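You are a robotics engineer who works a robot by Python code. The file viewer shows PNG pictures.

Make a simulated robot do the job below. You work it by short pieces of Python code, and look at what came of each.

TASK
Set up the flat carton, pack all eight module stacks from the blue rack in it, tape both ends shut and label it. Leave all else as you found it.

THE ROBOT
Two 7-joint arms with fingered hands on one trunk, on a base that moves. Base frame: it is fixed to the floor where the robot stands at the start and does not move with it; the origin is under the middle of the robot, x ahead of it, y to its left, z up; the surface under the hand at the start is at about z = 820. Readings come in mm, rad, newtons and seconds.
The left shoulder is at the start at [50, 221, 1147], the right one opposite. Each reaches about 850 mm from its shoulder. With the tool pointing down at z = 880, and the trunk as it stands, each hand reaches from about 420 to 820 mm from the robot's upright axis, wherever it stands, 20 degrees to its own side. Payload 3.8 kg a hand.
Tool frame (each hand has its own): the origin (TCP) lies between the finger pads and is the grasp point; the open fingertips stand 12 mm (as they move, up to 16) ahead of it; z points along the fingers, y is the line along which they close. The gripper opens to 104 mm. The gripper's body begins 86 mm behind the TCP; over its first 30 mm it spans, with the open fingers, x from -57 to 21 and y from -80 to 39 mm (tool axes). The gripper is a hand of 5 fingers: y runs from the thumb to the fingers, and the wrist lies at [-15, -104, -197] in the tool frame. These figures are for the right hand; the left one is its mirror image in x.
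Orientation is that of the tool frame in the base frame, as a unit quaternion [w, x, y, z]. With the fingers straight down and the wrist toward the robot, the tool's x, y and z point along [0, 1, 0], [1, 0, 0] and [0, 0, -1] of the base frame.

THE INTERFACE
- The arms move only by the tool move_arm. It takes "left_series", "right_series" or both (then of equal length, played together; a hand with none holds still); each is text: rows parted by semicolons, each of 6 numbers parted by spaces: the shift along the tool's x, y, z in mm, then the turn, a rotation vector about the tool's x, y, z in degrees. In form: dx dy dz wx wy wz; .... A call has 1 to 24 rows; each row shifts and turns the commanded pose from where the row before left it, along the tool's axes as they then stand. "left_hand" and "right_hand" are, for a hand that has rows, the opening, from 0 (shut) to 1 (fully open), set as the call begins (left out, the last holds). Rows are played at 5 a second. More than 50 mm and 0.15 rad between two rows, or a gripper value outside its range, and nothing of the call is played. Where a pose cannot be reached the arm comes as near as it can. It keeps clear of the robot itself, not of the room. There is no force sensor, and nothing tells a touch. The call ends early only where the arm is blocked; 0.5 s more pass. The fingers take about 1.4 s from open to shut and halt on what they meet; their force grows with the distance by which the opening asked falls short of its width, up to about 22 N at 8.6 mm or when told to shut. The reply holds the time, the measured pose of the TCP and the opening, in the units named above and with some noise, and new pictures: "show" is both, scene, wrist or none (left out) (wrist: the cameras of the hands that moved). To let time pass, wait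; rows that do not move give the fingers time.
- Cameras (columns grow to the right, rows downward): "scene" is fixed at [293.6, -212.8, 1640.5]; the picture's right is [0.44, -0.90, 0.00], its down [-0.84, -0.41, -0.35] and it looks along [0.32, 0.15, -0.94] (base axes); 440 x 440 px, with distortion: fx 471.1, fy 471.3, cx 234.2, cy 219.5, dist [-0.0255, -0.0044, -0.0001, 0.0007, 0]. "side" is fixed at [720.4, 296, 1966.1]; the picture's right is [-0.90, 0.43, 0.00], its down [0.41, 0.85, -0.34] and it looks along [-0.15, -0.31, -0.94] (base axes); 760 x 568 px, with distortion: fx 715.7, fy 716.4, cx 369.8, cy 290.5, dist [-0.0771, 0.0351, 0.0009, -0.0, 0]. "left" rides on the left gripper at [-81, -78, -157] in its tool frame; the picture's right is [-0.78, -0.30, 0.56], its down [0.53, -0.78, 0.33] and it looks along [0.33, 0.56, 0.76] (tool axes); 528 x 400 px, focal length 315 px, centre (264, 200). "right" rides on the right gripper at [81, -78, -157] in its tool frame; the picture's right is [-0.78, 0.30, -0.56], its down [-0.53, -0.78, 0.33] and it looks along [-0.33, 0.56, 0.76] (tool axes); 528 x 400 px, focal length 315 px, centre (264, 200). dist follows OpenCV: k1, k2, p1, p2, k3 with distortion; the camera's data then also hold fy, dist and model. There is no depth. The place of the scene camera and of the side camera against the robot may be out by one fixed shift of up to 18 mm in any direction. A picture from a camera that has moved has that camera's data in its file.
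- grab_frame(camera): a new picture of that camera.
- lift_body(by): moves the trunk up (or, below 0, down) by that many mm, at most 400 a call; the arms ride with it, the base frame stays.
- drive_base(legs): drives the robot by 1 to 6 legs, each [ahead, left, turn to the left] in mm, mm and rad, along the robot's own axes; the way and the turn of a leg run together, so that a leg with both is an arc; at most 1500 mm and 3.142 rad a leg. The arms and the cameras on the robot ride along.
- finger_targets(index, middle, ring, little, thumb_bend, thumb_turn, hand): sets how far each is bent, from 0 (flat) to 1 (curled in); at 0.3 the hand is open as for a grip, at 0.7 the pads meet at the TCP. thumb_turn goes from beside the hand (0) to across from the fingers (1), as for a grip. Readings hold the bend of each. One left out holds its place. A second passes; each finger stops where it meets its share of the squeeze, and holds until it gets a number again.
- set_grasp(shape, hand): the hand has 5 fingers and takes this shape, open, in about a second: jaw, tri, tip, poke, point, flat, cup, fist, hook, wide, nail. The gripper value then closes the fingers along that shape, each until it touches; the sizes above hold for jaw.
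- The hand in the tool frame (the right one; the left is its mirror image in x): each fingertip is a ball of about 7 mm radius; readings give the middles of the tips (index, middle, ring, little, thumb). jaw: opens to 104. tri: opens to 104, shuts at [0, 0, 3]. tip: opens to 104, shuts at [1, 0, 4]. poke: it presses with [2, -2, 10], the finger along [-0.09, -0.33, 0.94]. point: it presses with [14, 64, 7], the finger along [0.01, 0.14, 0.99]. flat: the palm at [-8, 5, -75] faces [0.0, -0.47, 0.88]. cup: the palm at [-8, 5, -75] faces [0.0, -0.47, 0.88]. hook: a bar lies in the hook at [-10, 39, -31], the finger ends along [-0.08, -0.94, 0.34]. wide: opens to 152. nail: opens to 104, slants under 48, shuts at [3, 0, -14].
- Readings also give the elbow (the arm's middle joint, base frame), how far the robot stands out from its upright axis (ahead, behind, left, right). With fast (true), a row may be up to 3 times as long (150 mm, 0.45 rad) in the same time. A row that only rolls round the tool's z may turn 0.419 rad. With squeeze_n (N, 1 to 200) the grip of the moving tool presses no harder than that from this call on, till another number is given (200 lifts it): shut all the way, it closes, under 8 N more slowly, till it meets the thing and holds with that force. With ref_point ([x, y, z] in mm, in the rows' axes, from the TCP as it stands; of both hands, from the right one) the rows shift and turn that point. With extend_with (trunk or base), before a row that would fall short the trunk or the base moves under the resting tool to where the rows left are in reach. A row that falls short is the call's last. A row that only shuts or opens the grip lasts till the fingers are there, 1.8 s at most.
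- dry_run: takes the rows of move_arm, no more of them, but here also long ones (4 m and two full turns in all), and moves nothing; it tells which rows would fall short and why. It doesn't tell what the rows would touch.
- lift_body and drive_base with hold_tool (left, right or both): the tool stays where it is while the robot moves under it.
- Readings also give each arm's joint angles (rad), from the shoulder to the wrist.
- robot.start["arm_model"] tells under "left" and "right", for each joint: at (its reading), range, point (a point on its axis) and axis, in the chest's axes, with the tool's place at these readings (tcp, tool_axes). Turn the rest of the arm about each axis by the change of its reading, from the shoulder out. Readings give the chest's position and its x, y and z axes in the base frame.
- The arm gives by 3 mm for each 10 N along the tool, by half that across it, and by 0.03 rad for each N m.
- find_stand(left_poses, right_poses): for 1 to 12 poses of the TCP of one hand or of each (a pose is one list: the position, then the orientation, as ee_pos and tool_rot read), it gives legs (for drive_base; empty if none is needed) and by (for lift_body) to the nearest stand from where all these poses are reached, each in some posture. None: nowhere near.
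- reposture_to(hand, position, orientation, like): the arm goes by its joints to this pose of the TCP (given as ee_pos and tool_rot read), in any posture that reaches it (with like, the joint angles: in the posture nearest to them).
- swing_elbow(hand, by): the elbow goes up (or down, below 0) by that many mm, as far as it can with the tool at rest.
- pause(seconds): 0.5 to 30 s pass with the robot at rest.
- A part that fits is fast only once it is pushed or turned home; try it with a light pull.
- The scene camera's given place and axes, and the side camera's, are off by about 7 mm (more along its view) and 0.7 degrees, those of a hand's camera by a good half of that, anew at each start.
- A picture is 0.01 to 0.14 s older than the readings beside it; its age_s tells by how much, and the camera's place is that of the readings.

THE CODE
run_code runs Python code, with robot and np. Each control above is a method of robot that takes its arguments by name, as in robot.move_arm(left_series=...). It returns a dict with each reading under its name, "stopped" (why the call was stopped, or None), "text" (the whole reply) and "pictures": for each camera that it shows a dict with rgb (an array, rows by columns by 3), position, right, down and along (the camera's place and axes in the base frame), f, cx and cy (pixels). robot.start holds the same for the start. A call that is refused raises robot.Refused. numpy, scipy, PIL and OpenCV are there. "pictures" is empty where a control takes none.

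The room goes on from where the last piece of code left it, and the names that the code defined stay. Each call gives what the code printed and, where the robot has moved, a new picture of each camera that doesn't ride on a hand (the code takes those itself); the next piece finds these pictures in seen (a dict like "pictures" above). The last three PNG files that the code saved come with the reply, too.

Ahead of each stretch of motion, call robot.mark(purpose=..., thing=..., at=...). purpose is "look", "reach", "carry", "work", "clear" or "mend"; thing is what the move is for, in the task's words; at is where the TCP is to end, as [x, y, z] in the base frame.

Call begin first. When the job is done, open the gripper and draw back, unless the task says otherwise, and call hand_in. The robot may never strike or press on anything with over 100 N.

Request:
begin()

```text
The code runs in /workdir/runs/start0.
time_s: 0.0
left_ee_pos: [503.4, 219.0, 949.6]
left_tool_rot: [0.0, 0.708, 0.706, 0.0]
left_width: 103.7
left_shape: jaw
left_bend: [0.3, 0.3, 0.3, 0.3, 0.3, 0.97]
left_fingertips: [[-6.4, 57.8, 3.0], [11.3, 59.4, 5.0], [28.3, 60.0, 0.4], [42.8, 56.7, -19.5], [0.4, -59.0, 2.3]]
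left_joint angles: [0.579, 0.461, -0.168, 2.147, 0.419, -1.819, 0.387]
left_elbow: [189.6, 348.3, 918.9]
right_ee_pos: [515.3, -239.4, 963.7]
right_tool_rot: [0.0, 0.707, 0.707, -0.001]
right_width: 103.5
right_shape: jaw
right_bend: [0.3, 0.3, 0.3, 0.3, 0.3, 0.97]
right_fingertips: [[6.1, 57.9, 3.1], [-10.7, 59.0, 3.9], [-28.7, 58.8, -0.6], [-42.7, 56.7, -19.0], [-0.3, -59.2, 1.7]]
right_joint angles: [0.984, 1.068, -0.698, 2.094, -2.234, 1.459, -2.351]
right_elbow: [183.6, -466.4, 1060.8]
trunk travel left (down, up): [-225.0, 231.0]
robot x, y, heading: [1.8, 0.3, -0.001]
stands out: [592.0, 316.0, 417.0, 546.0]
chest position: [12.2, 0.4, 1152.1]
chest axes: [[0.99, 0.0, -0.1411], [0.0, 1.0, 0.0], [0.1411, 0.0, 0.99]]
at 0 s; pictures: scene, side
```

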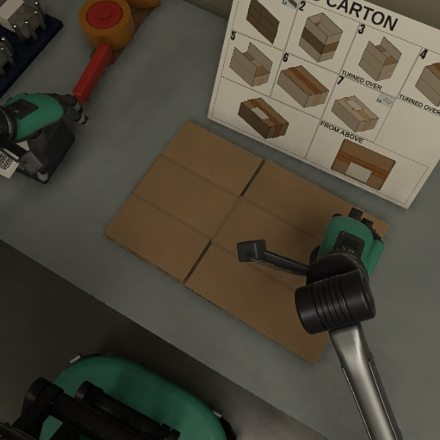

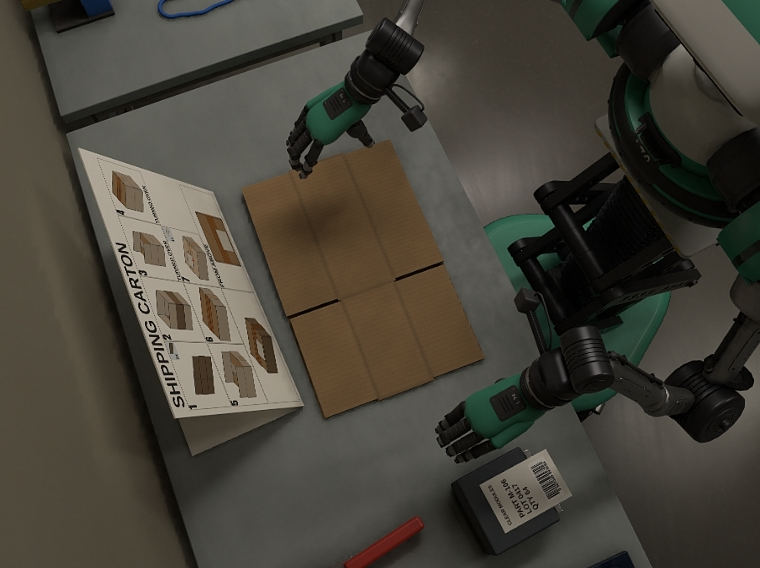

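```python
from PIL import Image
import cv2, json
print(robot.start.keys())
print(robot.start['arm_model'])
print(robot.start['text'])
def save(p,name,scale=2,gain=1.0,crop=None):
    a=p['rgb'] if isinstance(p,dict) else p
    if crop: a=a[crop[1]:crop[3],crop[0]:crop[2]]
    a=np.clip(a.astype(float)*gain,0,255).astype(np.uint8)
    a=cv2.resize(a,None,fx=scale,fy=scale,interpolation=cv2.INTER_CUBIC)
    Image.fromarray(a).save(name)
F={}
for c in ['scene','side','left','right']:
    r=robot.grab_frame(camera=c)
    F[c]=r['pictures'][c]
    print(c,{k:v for k,v in F[c].items() if k!='rgb'})
save(F['left'],'left.png',2,1.4);save(F['right'],'right.png',2,1.4);save(F['scene'],'scene.png',3,1.5)
```

```text
dict_keys(['stopped', 'text', 'time_s', 'left_ee_pos', 'left_tool_rot', 'left_width', 'left_shape', 'left_bend', 'left_fingertips', 'left_joint angles', 'left_elbow', 'right_ee_pos', 'right_tool_rot', 'right_width', 'right_shape', 'right_bend', 'right_fingertips', 'right_joint angles', 'right_elbow', 'trunk travel left (down, up)', 'robot x, y, heading', 'stands out', 'chest position', 'chest axes', 'pictures', 'arm_model'])
{'left': {'at': [0.57875, 0.46007, -0.16755, 2.14623, 0.41818, -1.81846, 0.38834], 'range': [[-1.15192, 2.96706], [-0.40143, 2.56563], [-2.56563, 2.56563], [0.03491, 2.51327], [-2.86234, 2.86234], [-2.00713, 2.00713], [-3.00197, 3.00197]], 'point': [[39.7, 152.1, 0.2], [39.7, 221.1, 0.2], [82.7, 260.0, -65.5], [208.5, 346.3, -204.7], [282.8, 316.4, -130.7], [385.3, 234.6, 49.7], [424.3, 234.6, 10.8]], 'axis': [[0.0, -1.0, 0.0], [0.837, 0.0, 0.5472], [-0.4903, -0.4439, 0.75], [0.0999, -0.8835, -0.4576], [-0.4596, 0.367, -0.8088], [-0.2671, -0.9256, -0.2682], [-0.7084, 0.0, 0.7058]], 'slides': [False, False, False, False, False, False, False], 'tcp':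 [516.6, 219.6, -130.9], 'tool_axes': [[-0.0001, 1.0, -0.0001], [0.99, 0.0001, 0.141], [0.141, -0.0001, -0.99]]}, 'right': {'at': [0.98384, 1.06762, -0.69848, 2.09457, -2.23315, 1.4584, -2.35043], 'range': [[-1.15192, 2.96706], [-0.40143, 2.56563], [-2.56563, 2.56563], [0.03491, 2.51327], [-2.86234, 2.86234], [-2.00713, 2.00713], [-3.00197, 3.00197]], 'point': [[39.7, -152.1, 0.2], [39.7, -221.1, 0.2], [74.9, -297.8, -23.2], [183.4, -467.7, -68.1], [267.0, -411.4, -26.5], [394.7, -253.8, 66.2], [433.6, -253.8, 27.4]], 'axis': [[0.0, -1.0, 0.0], [-0.5536, 0.0, -0.8328], [0.4016, -0.8761, -0.267], [-0.2026, -0.3693, 0.907], [0.5725, 0.7067, 0.4156], [-0.5018, 0.703, -0.504], [0.7085, -0.0002, -0.7057]], 'slides': [False, False, False, False, False, False, False], 'tcp': [525.9, -238.8, -114.3], 'tool_axes': [[0.0001, 1.0, -0.0001], [0.99, -0.0001, 0.1411], [0.1411, -0.0002, -0.99]]}}
time_s: 0.0
left_ee_pos: [503.4, 219.0, 949.6]
left_tool_rot: [0.0, 0.708, 0.706, 0.0]
left_width: 103.7
left_shape: jaw
left_bend: [0.3, 0.3, 0.3, 0.3, 0.3, 0.97]
left_fingertips: [[-6.4, 57.8, 3.0], [11.3, 59.4, 5.0], [28.3, 60.0, 0.4], [42.8, 56.7, -19.5], [0.4, -59.0, 2.3]]
left_joint angles: [0.579, 0.461, -0.168, 2.147, 0.419, -1.819, 0.387]
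left_elbow: [189.6, 348.3, 918.9]
right_ee_pos: [515.3, -239.4, 963.7]
right_tool_rot: [0.0, 0.707, 0.707, -0.001]
right_width: 103.5
right_shape: jaw
right_bend: [0.3, 0.3, 0.3, 0.3, 0.3, 0.97]
right_fingertips: [[6.1, 57.9, 3.1], [-10.7, 59.0, 3.9], [-28.7, 58.8, -0.6], [-42.7, 56.7, -19.0], [-0.3, -59.2, 1.7]]
right_joint angles: [0.984, 1.068, -0.698, 2.094, -2.234, 1.459, -2.351]
right_elbow: [183.6, -466.4, 1060.8]
trunk travel left (down, up): [-225.0, 231.0]
robot x, y, heading: [1.8, 0.3, -0.001]
stands out: [592.0, 316.0, 417.0, 546.0]
chest position: [12.2, 0.4, 1152.1]
chest axes: [[0.99, 0.0, -0.1411], [0.0, 1.0, 0.0], [0.1411, 0.0, 0.99]]
scene {'position': array([ 293.6, -212.8, 1640.5]), 'right': array([ 0.4393, -0.8983,  0.    ]), 'down': array([-0.841 , -0.4113, -0.3516]), 'along': array([ 0.3158,  0.1545, -0.9362]), 'f': 471.1, 'cx': 234.2, 'cy': 219.5, 'fy': 471.3, 'dist': array([-0.0255, -0.0044, -0.0001,  0.0007,  0.    ]), 'model': 'radial', 'age_s': 0.033}
side {'position': array([ 720.4,  296. , 1966.1]), 'right': array([-0.9011,  0.4336,  0.    ]), 'down': array([ 0.4076,  0.8471, -0.3409]), 'along': array([-0.1478, -0.3072, -0.9401]), 'f': 715.7, 'cx': 369.8, 'cy': 290.5, 'fy': 716.4, 'dist': array([-0.0771,  0.0351,  0.0009, -0.    ,  0.    ]), 'model': 'radial', 'age_s': 0.033}
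left {'position': array([ 426.3,  137.9, 1105.1]), 'right': array([-0.2964, -0.7753, -0.5577]), 'down': array([-0.7764,  0.5357, -0.332 ]), 'along': array([ 0.5562,  0.3345, -0.7608]), 'f': 315.0, 'cx': 264.0, 'cy': 200.0, 'age_s': 0.04}
right {'position': array([ 436.7, -157.3, 1121.5]), 'right': array([ 0.2981, -0.7753,  0.5568]), 'down': array([-0.7765, -0.5362, -0.331 ]), 'along': array([ 0.5551, -0.3338, -0.7618]), 'f': 315.0, 'cx': 264.0, 'cy': 200.0, 'age_s': 0.029}
at 0 s; pictures: left.png, right.png, scene.png
```

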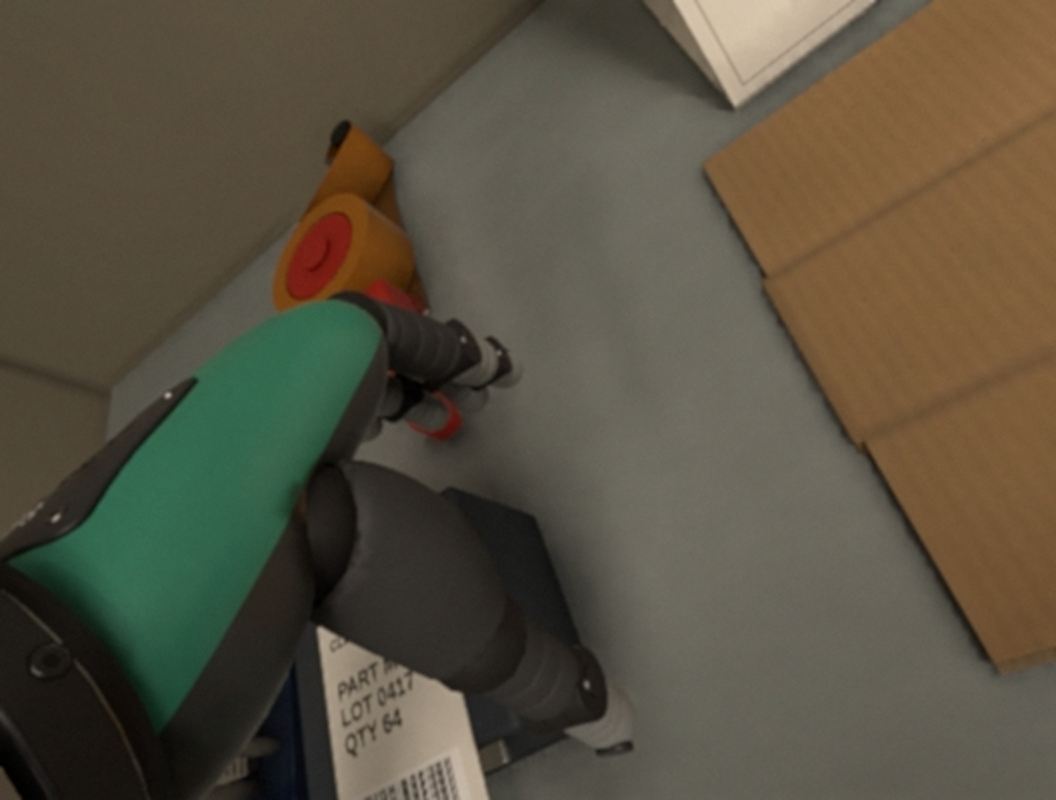

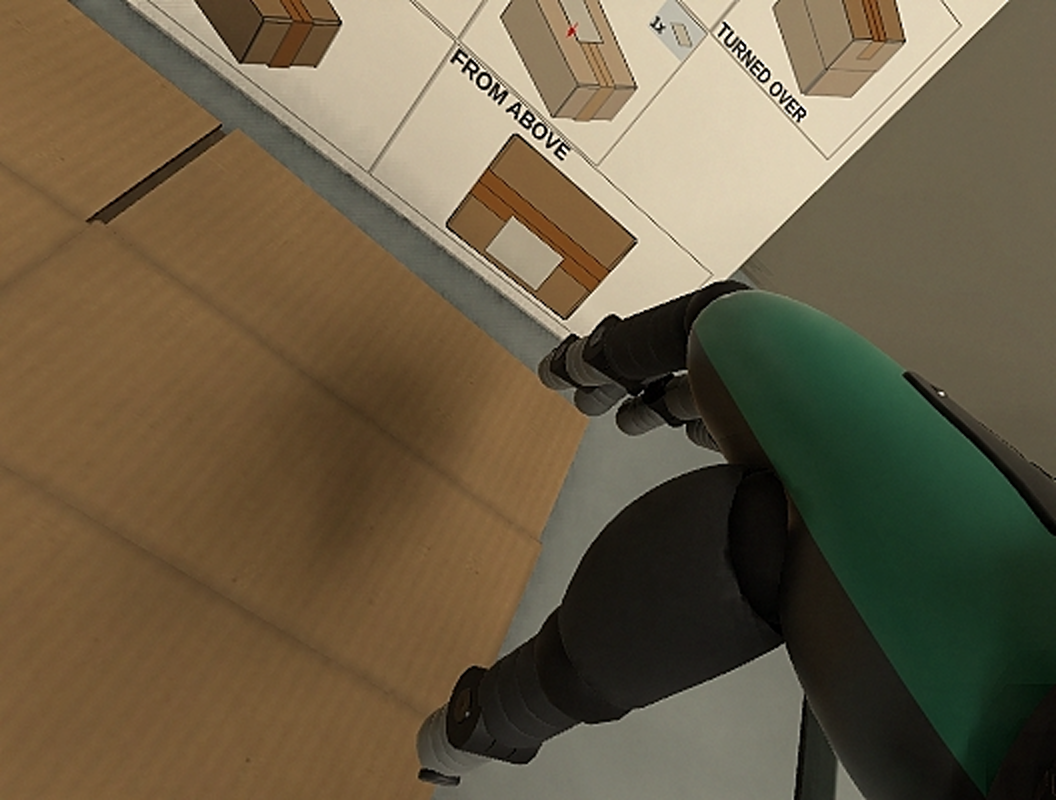

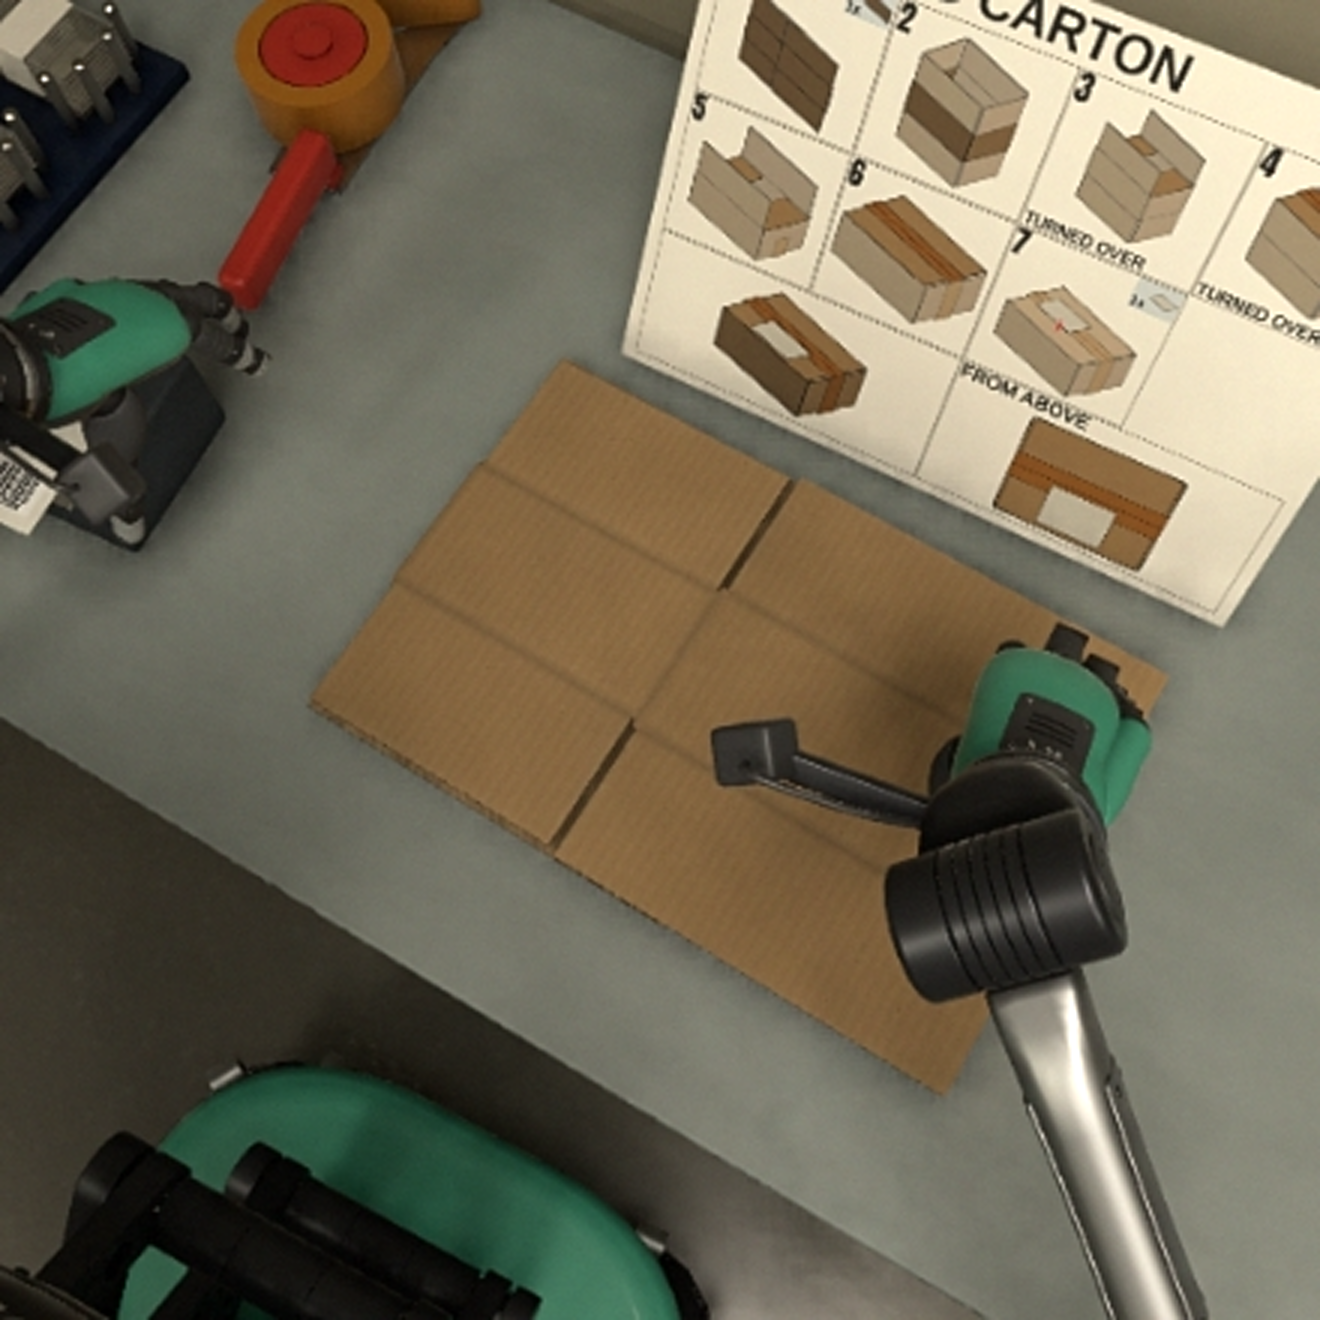

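```python
def grab(c,n=1):
    ps=[robot.grab_frame(camera=c)['pictures'][c] for i in range(n)]
    p=dict(ps[0]); p['rgb']=np.mean([q['rgb'].astype(float) for q in ps],0)
    return p
def Kd(p):
    return np.array([[p['f'],0,p['cx']],[0,p.get('fy',p['f']),p['cy']],[0,0,1.]]), np.array(p.get('dist',np.zeros(5)),float)
def Rc(p): return np.array([p['right'],p['down'],p['along']],float)
def proj(p,X):
    X=np.atleast_2d(np.array(X,float)); K,d=Kd(p)
    Y=(X-p['position'])@Rc(p).T
    x=Y[:,0]/Y[:,2]; y=Y[:,1]/Y[:,2]; r2=x*x+y*y
    rad=1+d[0]*r2+d[1]*r2*r2+d[4]*r2**3
    xd=x*rad+2*d[2]*x*y+d[3]*(r2+2*x*x); yd=y*rad+d[2]*(r2+2*y*y)+2*d[3]*x*y
    return np.stack([K[0,0]*xd+K[0,2],K[1,1]*yd+K[1,2]],1)
def ray(p,u,v):
    K,d=Kd(p)
    n=cv2.undistortPoints(np.array([[[u,v]]],float),K,d)[0,0]
    r=Rc(p).T@np.array([n[0],n[1],1.]); return r/np.linalg.norm(r)
def onz(p,u,v,z):
    r=ray(p,u,v); return p['position']+r*(z-p['position'][2])/r[2]
def tri(obs):
    A=np.zeros((3,3));b=np.zeros(3)
    for p,u,v in obs:
        r=ray(p,u,v);M=np.eye(3)-np.outer(r,r);A+=M;b+=M@p['position']
    X=np.linalg.solve(A,b)
    return X,[float(np.linalg.norm(np.cross(X-p['position'],ray(p,u,v)))) for p,u,v in obs]
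def ortho(p,z,xr,yr,s=1.5,grid=50,gain=1.4):
    xs=np.arange(xr[1],xr[0],-1/s); ys=np.arange(yr[1],yr[0],-1/s)
    Xg,Yg=np.meshgrid(xs,ys,indexing='ij')
    uv=proj(p,np.stack([Xg.ravel(),Yg.ravel(),np.full(Xg.size,z)],1)).astype(np.float32)
    im=cv2.remap(np.clip(p['rgb']*gain,0,255).astype(np.uint8),uv[:,0].reshape(Xg.shape),uv[:,1].reshape(Xg.shape),cv2.INTER_CUBIC)
    if grid:
        for x in range(int(np.ceil(xr[0]/grid))*grid,int(xr[1])+1,grid):
            r=int((xr[1]-x)*s); cv2.putText(im,str(x),(0,r+4),0,0.4,(255,255,0),1)
            for y in range(int(np.ceil(yr[0]/grid))*grid,int(yr[1])+1,grid):
                c=int((yr[1]-y)*s); cv2.drawMarker(im,(c,r),(0,255,255),cv2.MARKER_CROSS,6,1)
        for y in range(int(np.ceil(yr[0]/grid))*grid,int(yr[1])+1,grid):
            c=int((yr[1]-y)*s); cv2.putText(im,str(y),(c-12,12),0,0.4,(255,255,0),1)
    return im
S0=grab('scene',8);D0=grab('side',8);L0=grab('left',4);R0=grab('right',4)
save(S0,'board.png',5,1.3,(200,0,440,220))
a=D0['rgb'][130:460,70:320]; a=np.rot90(a,-1).copy(); save(a,'board2.png',4,1.4)
Image.fromarray(ortho(D0,820,(250,950),(-500,550),1.3)).save('o.png')
```

```text
at 0 s; pictures: board.png, board2.png, o.png
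```

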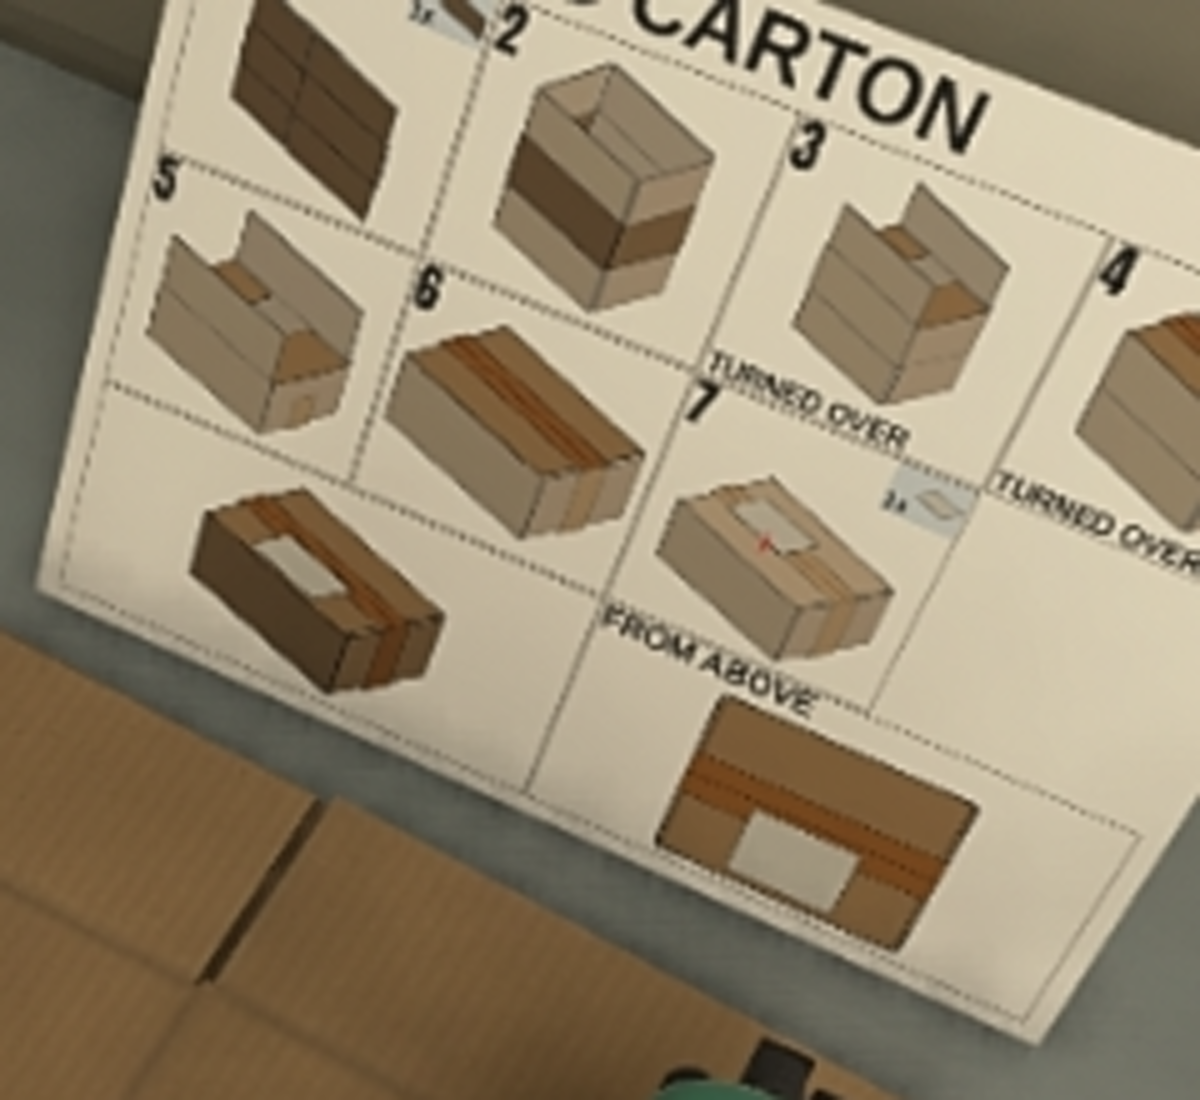

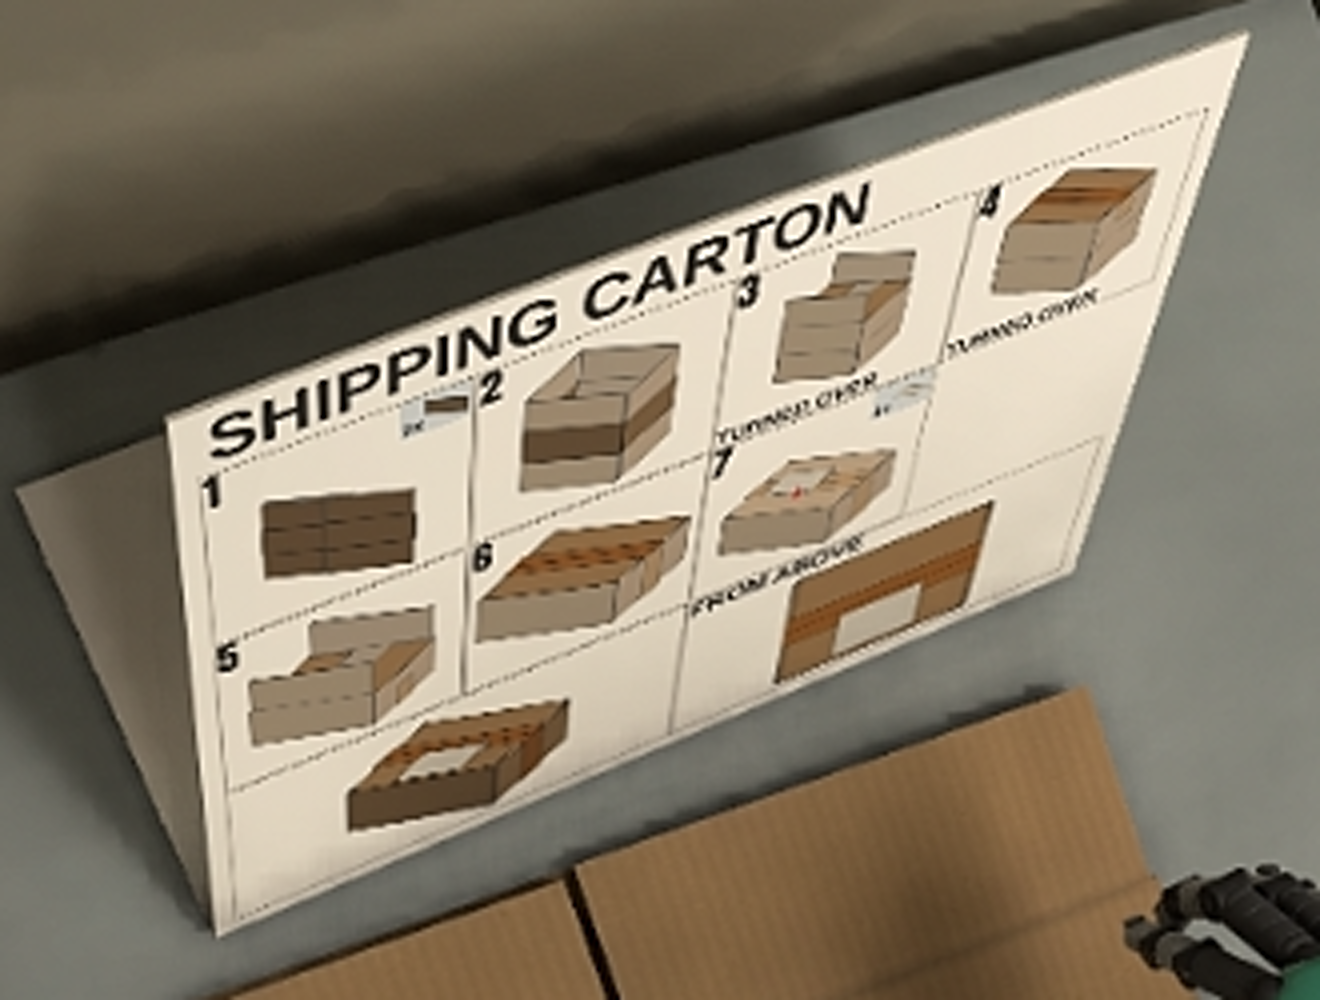

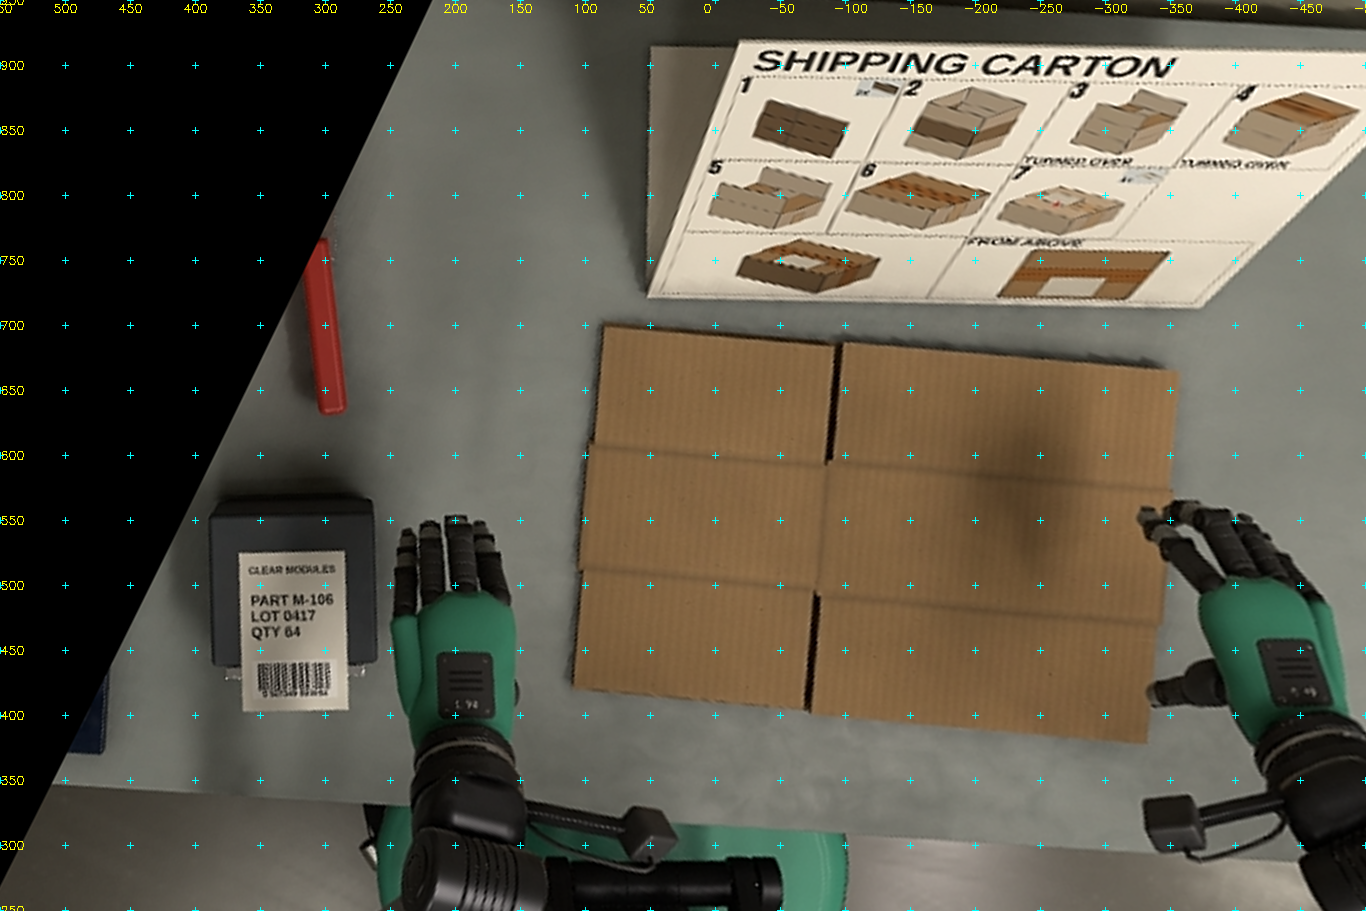

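```python
Image.fromarray(ortho(S0,820,(250,1050),(-500,750),1.1)).save('o.png')
save(S0,'c1.png',7,1.7,(0,0,180,190))
save(D0,'c2.png',4,1.6,(330,400,660,568))
```

```text
at 0 s; pictures: o.png, c1.png, c2.png
```

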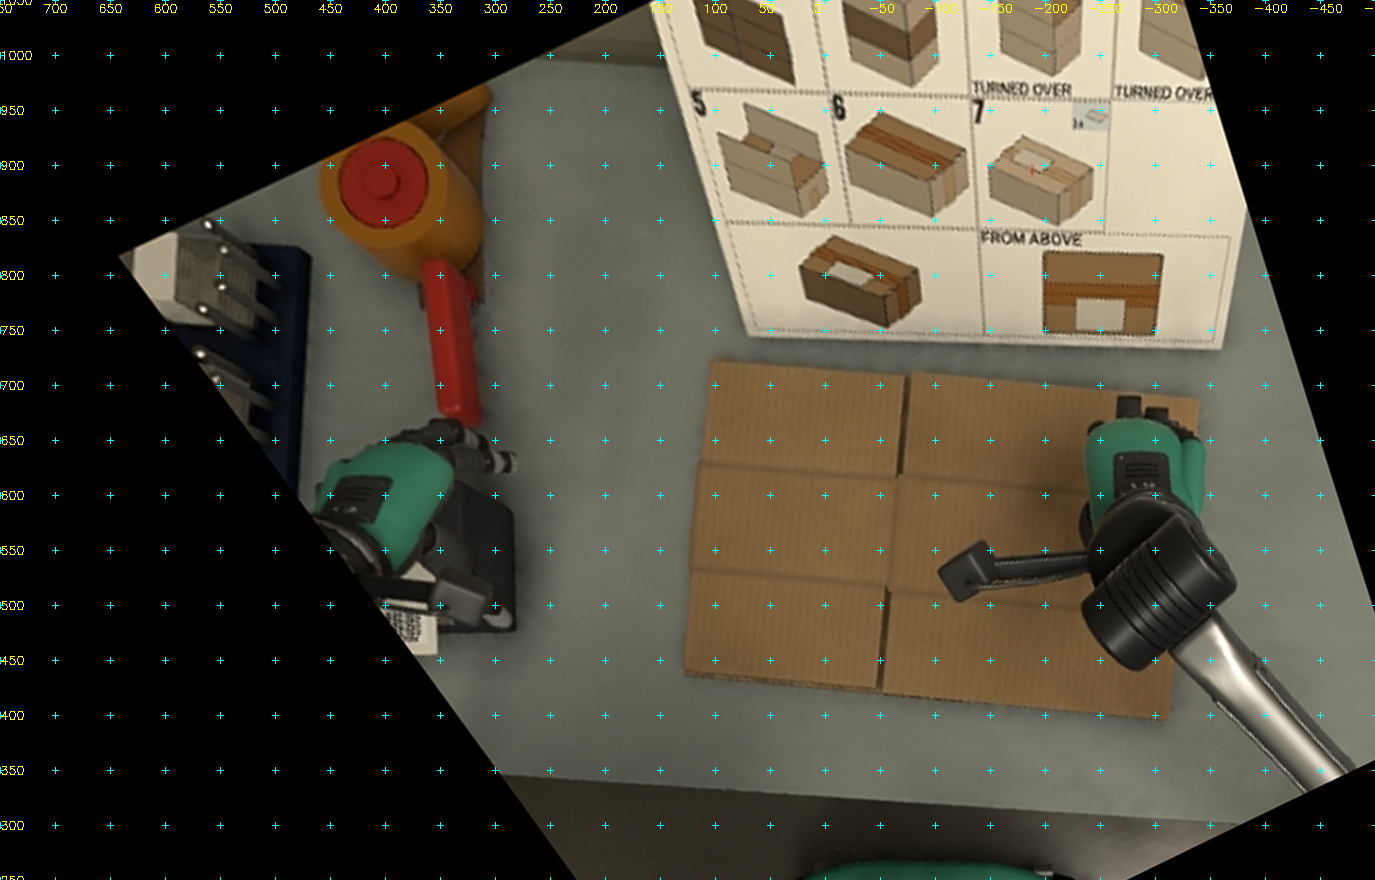

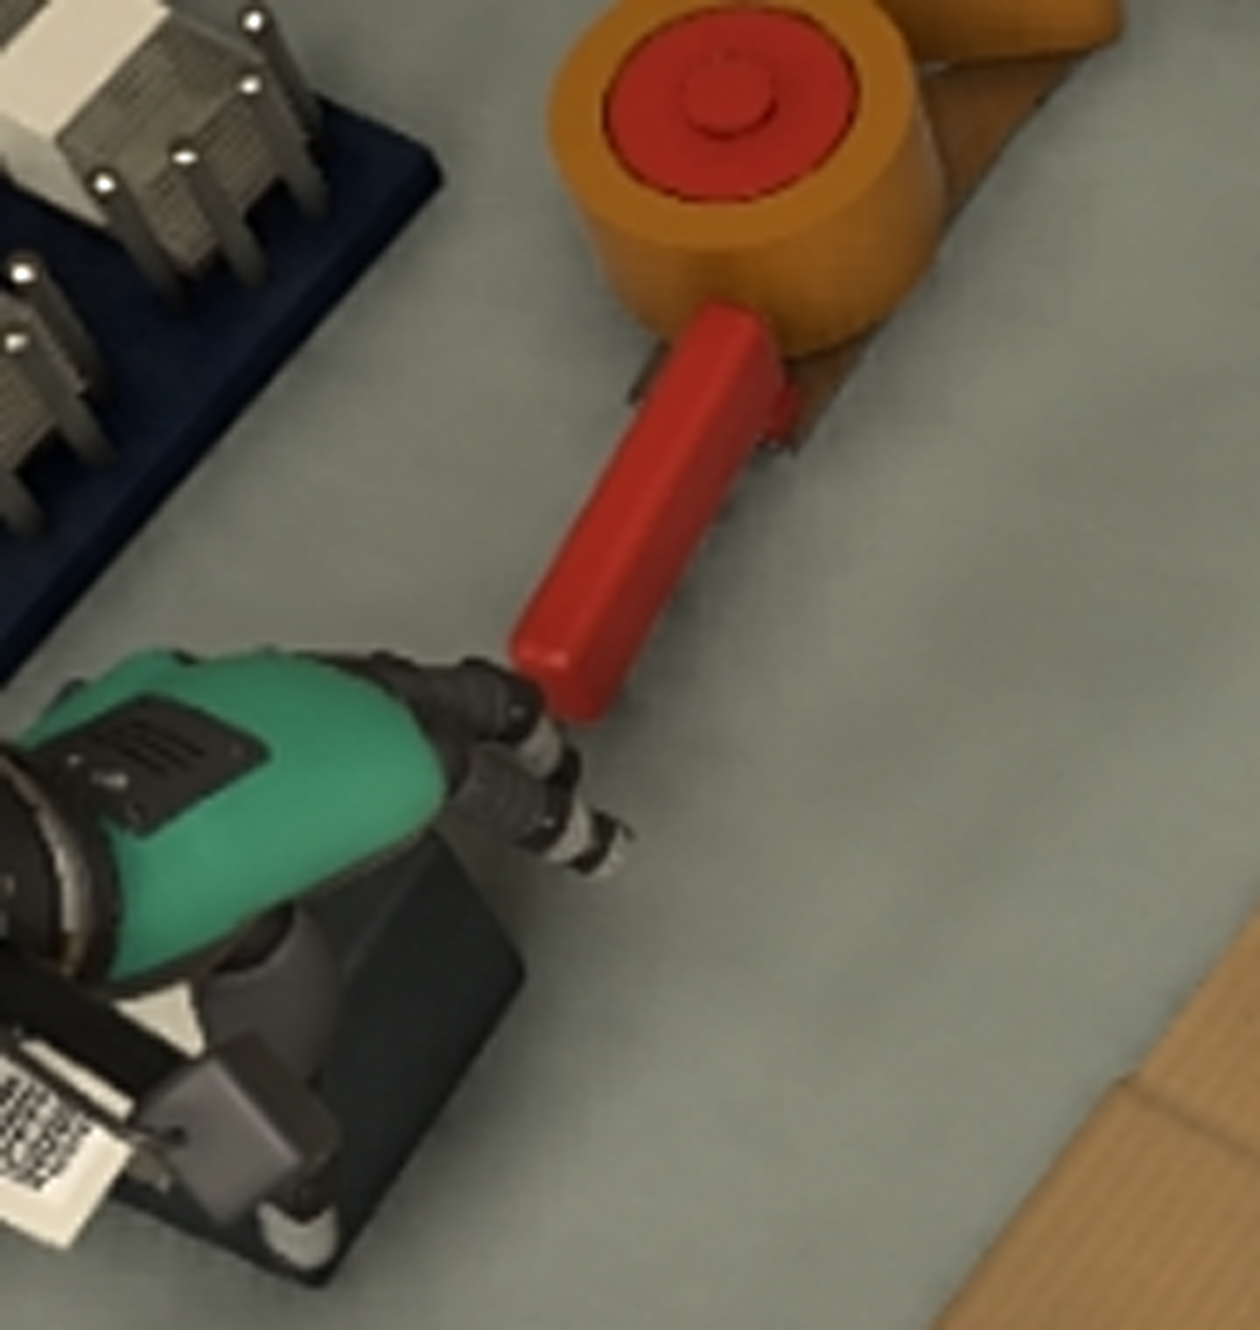

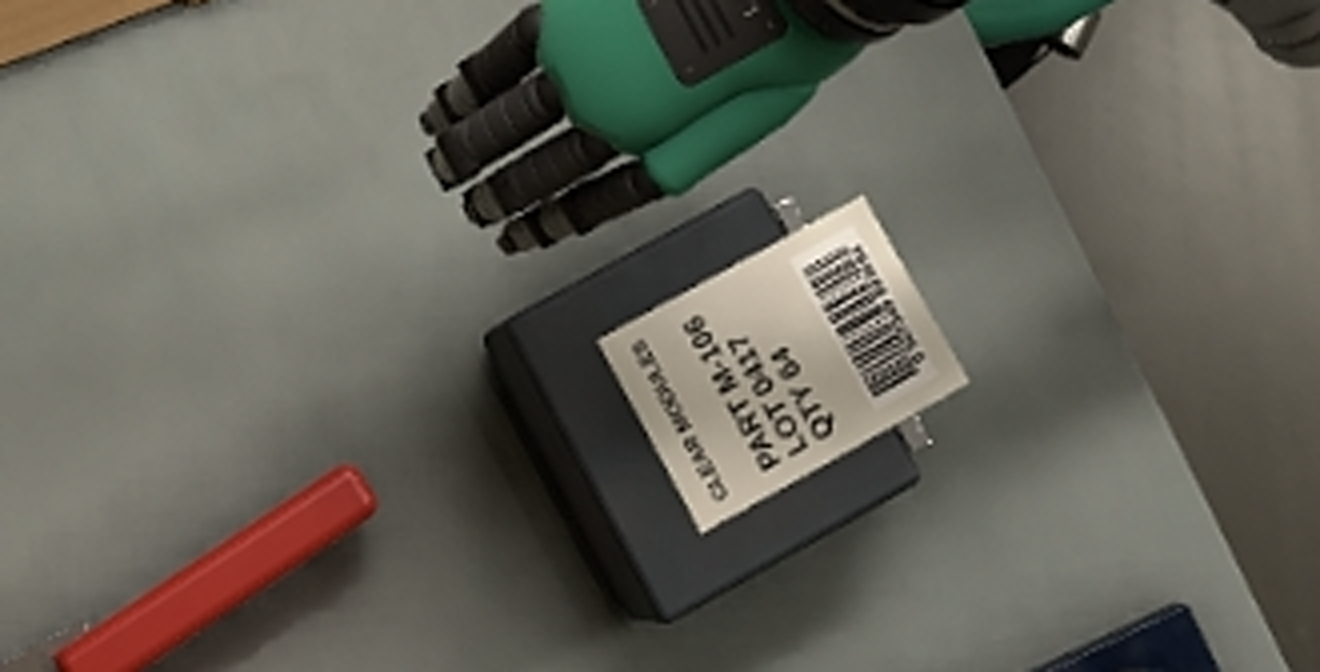

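```python
import time
def zoom(p,u0,v0,u1,v1,s,gain=1.4,step=10,pts=None):
    a=np.clip(p['rgb'][v0:v1,u0:u1]*gain,0,255).astype(np.uint8)
    a=cv2.resize(a,None,fx=s,fy=s,interpolation=cv2.INTER_CUBIC)
    if step:
        for u in range(int(np.ceil(u0/step))*step,u1,step):
            c=int((u-u0+.5)*s); cv2.line(a,(c,0),(c,6),(255,255,0),1)
            if (u//step)%2==0: cv2.putText(a,str(u),(c-10,18),0,0.38,(255,255,0),1)
        for v in range(int(np.ceil(v0/step))*step,v1,step):
            c=int((v-v0+.5)*s); cv2.line(a,(0,c),(6,c),(255,255,0),1)
            if (v//step)%2==0: cv2.putText(a,str(v),(8,c+4),0,0.38,(255,255,0),1)
    if pts is not None:
        for u,v in pts: cv2.circle(a,(int((u-u0+.5)*s),int((v-v0+.5)*s)),3,(0,255,255),1)
    return a
def sv(a,n): Image.fromarray(a).save(n)
sv(zoom(S0,90,100,420,380,4),'a.png')
sv(zoom(D0,230,130,500,430,4),'b.png')
sv(zoom(L0,330,0,528,400,3),'c.png')
```

```text
at 0 s; pictures: a.png, b.png, c.png
```

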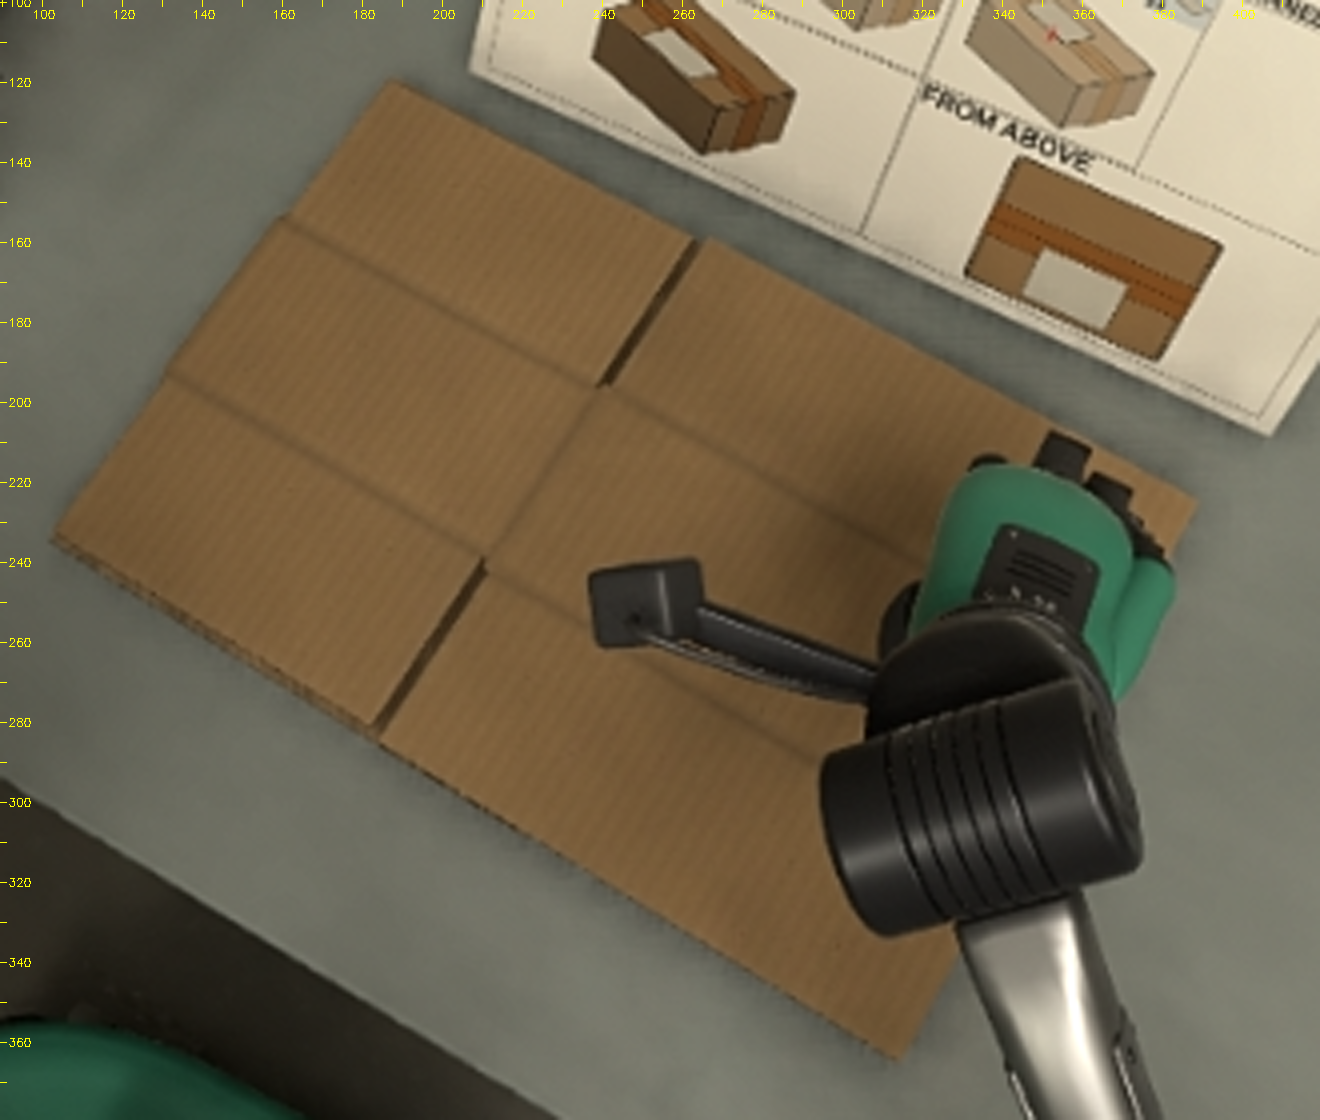

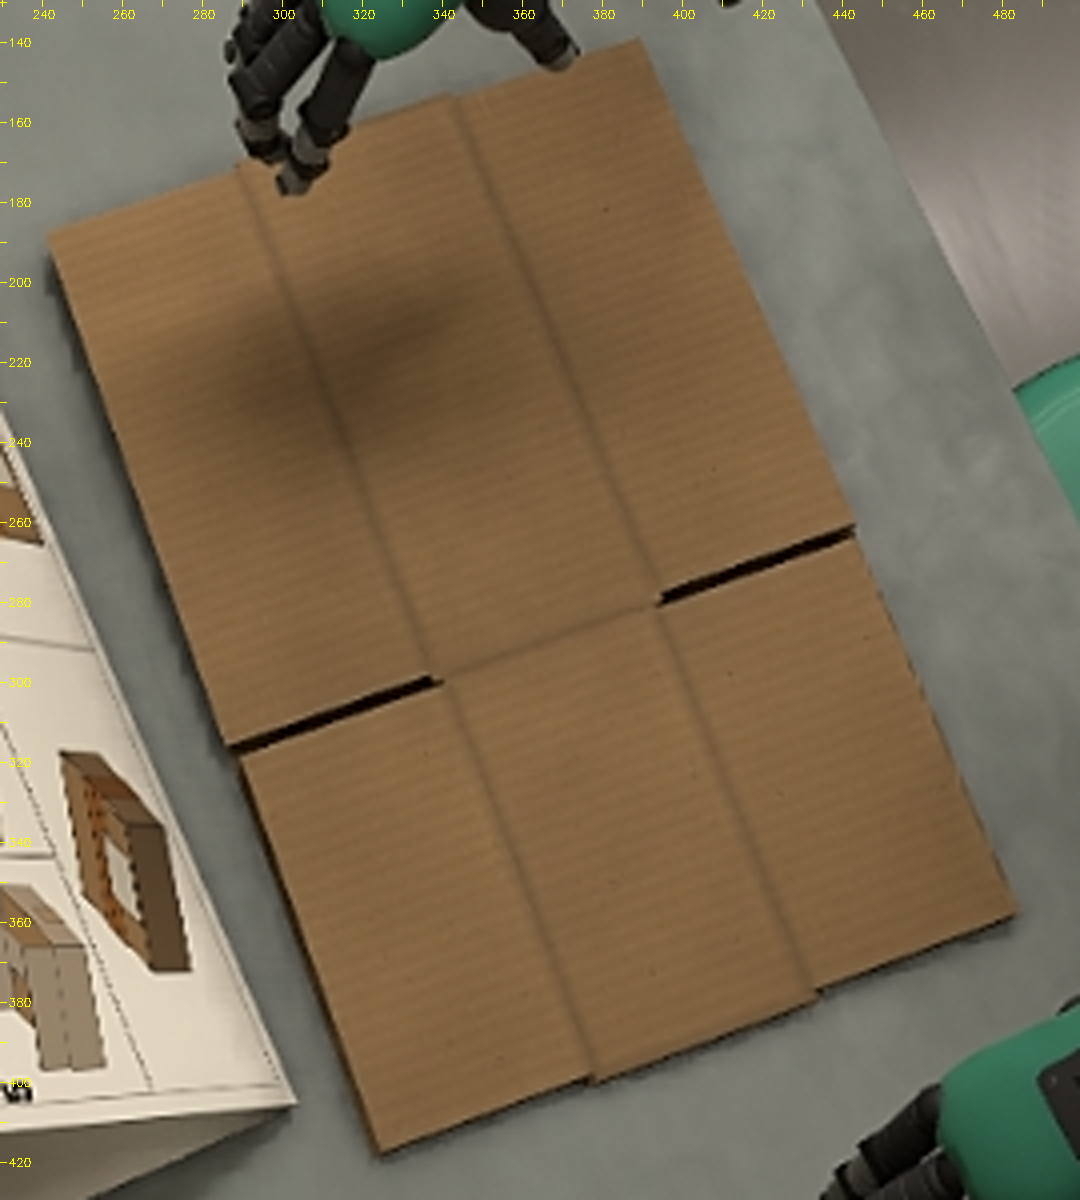

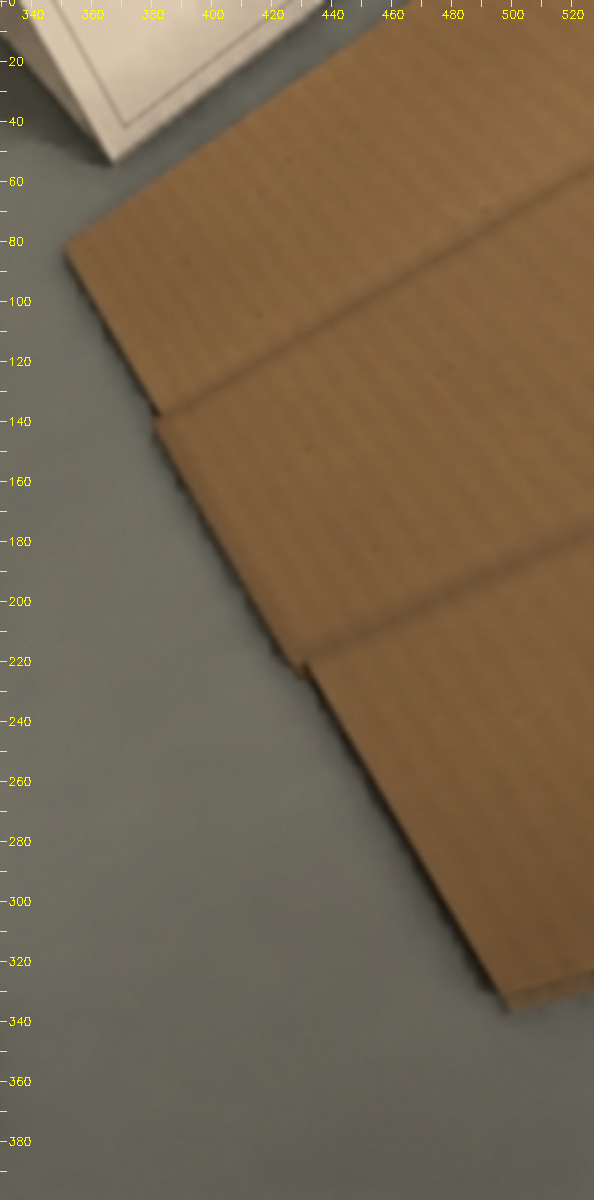

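```python
from scipy.spatial.transform import Rotation as Rot, Slerp
from scipy.optimize import least_squares
np.set_printoptions(precision=2,suppress=True,linewidth=160)
def q2R(q): return Rot.from_quat([q[1],q[2],q[3],q[0]]).as_matrix()
def R2q(R):
    q=Rot.from_matrix(R).as_quat(); return [float(q[3]),float(q[0]),float(q[1]),float(q[2])]
ST=robot.start
def tipw(st,h,i): return np.array(st[h+'_ee_pos'])+q2R(st[h+'_tool_rot'])@np.array(st[h+'_fingertips'][i])
def adj(p,d):
    q=dict(p); R=Rot.from_rotvec(np.radians(d[3:6])).as_matrix()
    M=Rc(p); U,_,Vt=np.linalg.svd(M); M=U@Vt
    M2=R@M
    q['position']=p['position']+M.T@d[:3]; q['right'],q['down'],q['along']=M2
    return q
obs={'P1':{'S':(187.0,119.3),'D':(324.5,417.5),'L':(350.8,81.8)},
'P2':{'S':(103.0,232.5),'D':(483.8,357.5),'L':(497.8,331.8)},
'P3':{'S':(314.5,364),'D':(389.3,139)},
'P4':{'S':(388.8,224),'D':(240.8,187.8),'R':(294,209.5)},
'P5':{'S':(240.5,196),'D':(338.8,299.5),'R':(47,110)},
'P6':{'S':(210.8,240.3),'D':(394.5,279.3)},
'P7':{'S':(264.8,159.3),'D':(287.8,317.5),'R':(114.5,63)},
'B1':{'S':(207,117.5),'D':(304,405.8),'L':(367.5,53.8)}}
C0={'S':S0,'D':D0,'L':L0,'R':R0}
known=[('D',tipw(ST,'right',0),(302.8,175.8)),('D',tipw(ST,'right',4),(370.0,144.0)),('S',tipw(ST,'left',0),(85.5,121)),('S',tipw(ST,'left',4),(42,176.5))]
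for c,X,uv in known: print(c,X,uv,proj(C0[c],X))
names=list(obs)
def res(x):
    cs={c:adj(C0[c],x[6*i:6*i+6]) for i,c in enumerate('SDLR')}
    r=[]
    for j,n in enumerate(names):
        X=x[24+3*j:27+3*j]
        for c,uv in obs[n].items(): r+=list((proj(cs[c],X)[0]-uv)/0.5)
    for c,X,uv in known: r+=list((proj(cs[c],X)[0]-uv)/1.0)
    r+=list(x[0:3]/10)+list(x[3:6]/.5)+list(x[6:9]/10)+list(x[9:12]/.5)+list(x[12:15]/2.5)+list(x[15:18]/.3)+list(x[18:21]/2.5)+list(x[21:24]/.3)
    return np.array(r)
x0=np.concatenate([np.zeros(24)]+[onz(S0,*obs[n]['S'],826) for n in names])
s=least_squares(res,x0); print(s.cost); print(s.x[:24].reshape(4,6))
for j,n in enumerate(names): print(n,s.x[24+3*j:27+3*j])
CAL={c:s.x[6*i:6*i+6] for i,c in enumerate(['scene','side','left','right'])}
sv(zoom(adj(L0,CAL['left']),150,100,400,400,4,1.8,pts=proj(adj(L0,CAL['left']),[tipw(ST,'left',i) for i in range(5)])),'a.png')
sv(zoom(adj(R0,CAL['right']),150,100,400,400,4,1.8,pts=proj(adj(R0,CAL['right']),[tipw(ST,'right',i) for i in range(5)])),'b.png')
sv(zoom(D0,260,0,460,190,6,1.8,pts=proj(adj(D0,CAL['side']),[tipw(ST,'right',i) for i in range(5)])),'c.png')
```

```text
D [ 573.2  -233.3   960.51] (302.8, 175.8) [[308.59 185.78]]
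D [ 456.1  -239.7   962.08] (370.0, 144.0) [[373.46 154.07]]
S [561.18 212.44 946.6 ] (85.5, 121) [[ 79.16 127.99]]
S [444.4  219.57 947.3 ] (42, 176.5) [[ 36.54 182.08]]
12.220752413771464
[[-9.14  1.9   5.49  0.59  0.19 -0.06]
 [ 2.05  9.27 -6.13  0.43 -0.24 -0.36]
 [ 0.11 -0.38 -5.5  -0.18 -0.11  0.11]
 [ 1.19 -0.9   4.29 -0.07 -0.17  0.1 ]]
P1 [702.76 105.29 822.82]
P2 [426.43 131.15 824.66]
P3 [ 382.7  -302.07  831.6 ]
P4 [ 665.14 -329.03  832.54]
P5 [597.7  -62.83 830.59]
P6 [497.41 -53.53 831.36]
P7 [687.46 -71.9  829.52]
B1 [724.78  72.59 820.35]
at 0 s; pictures: a.png, b.png, c.png
```

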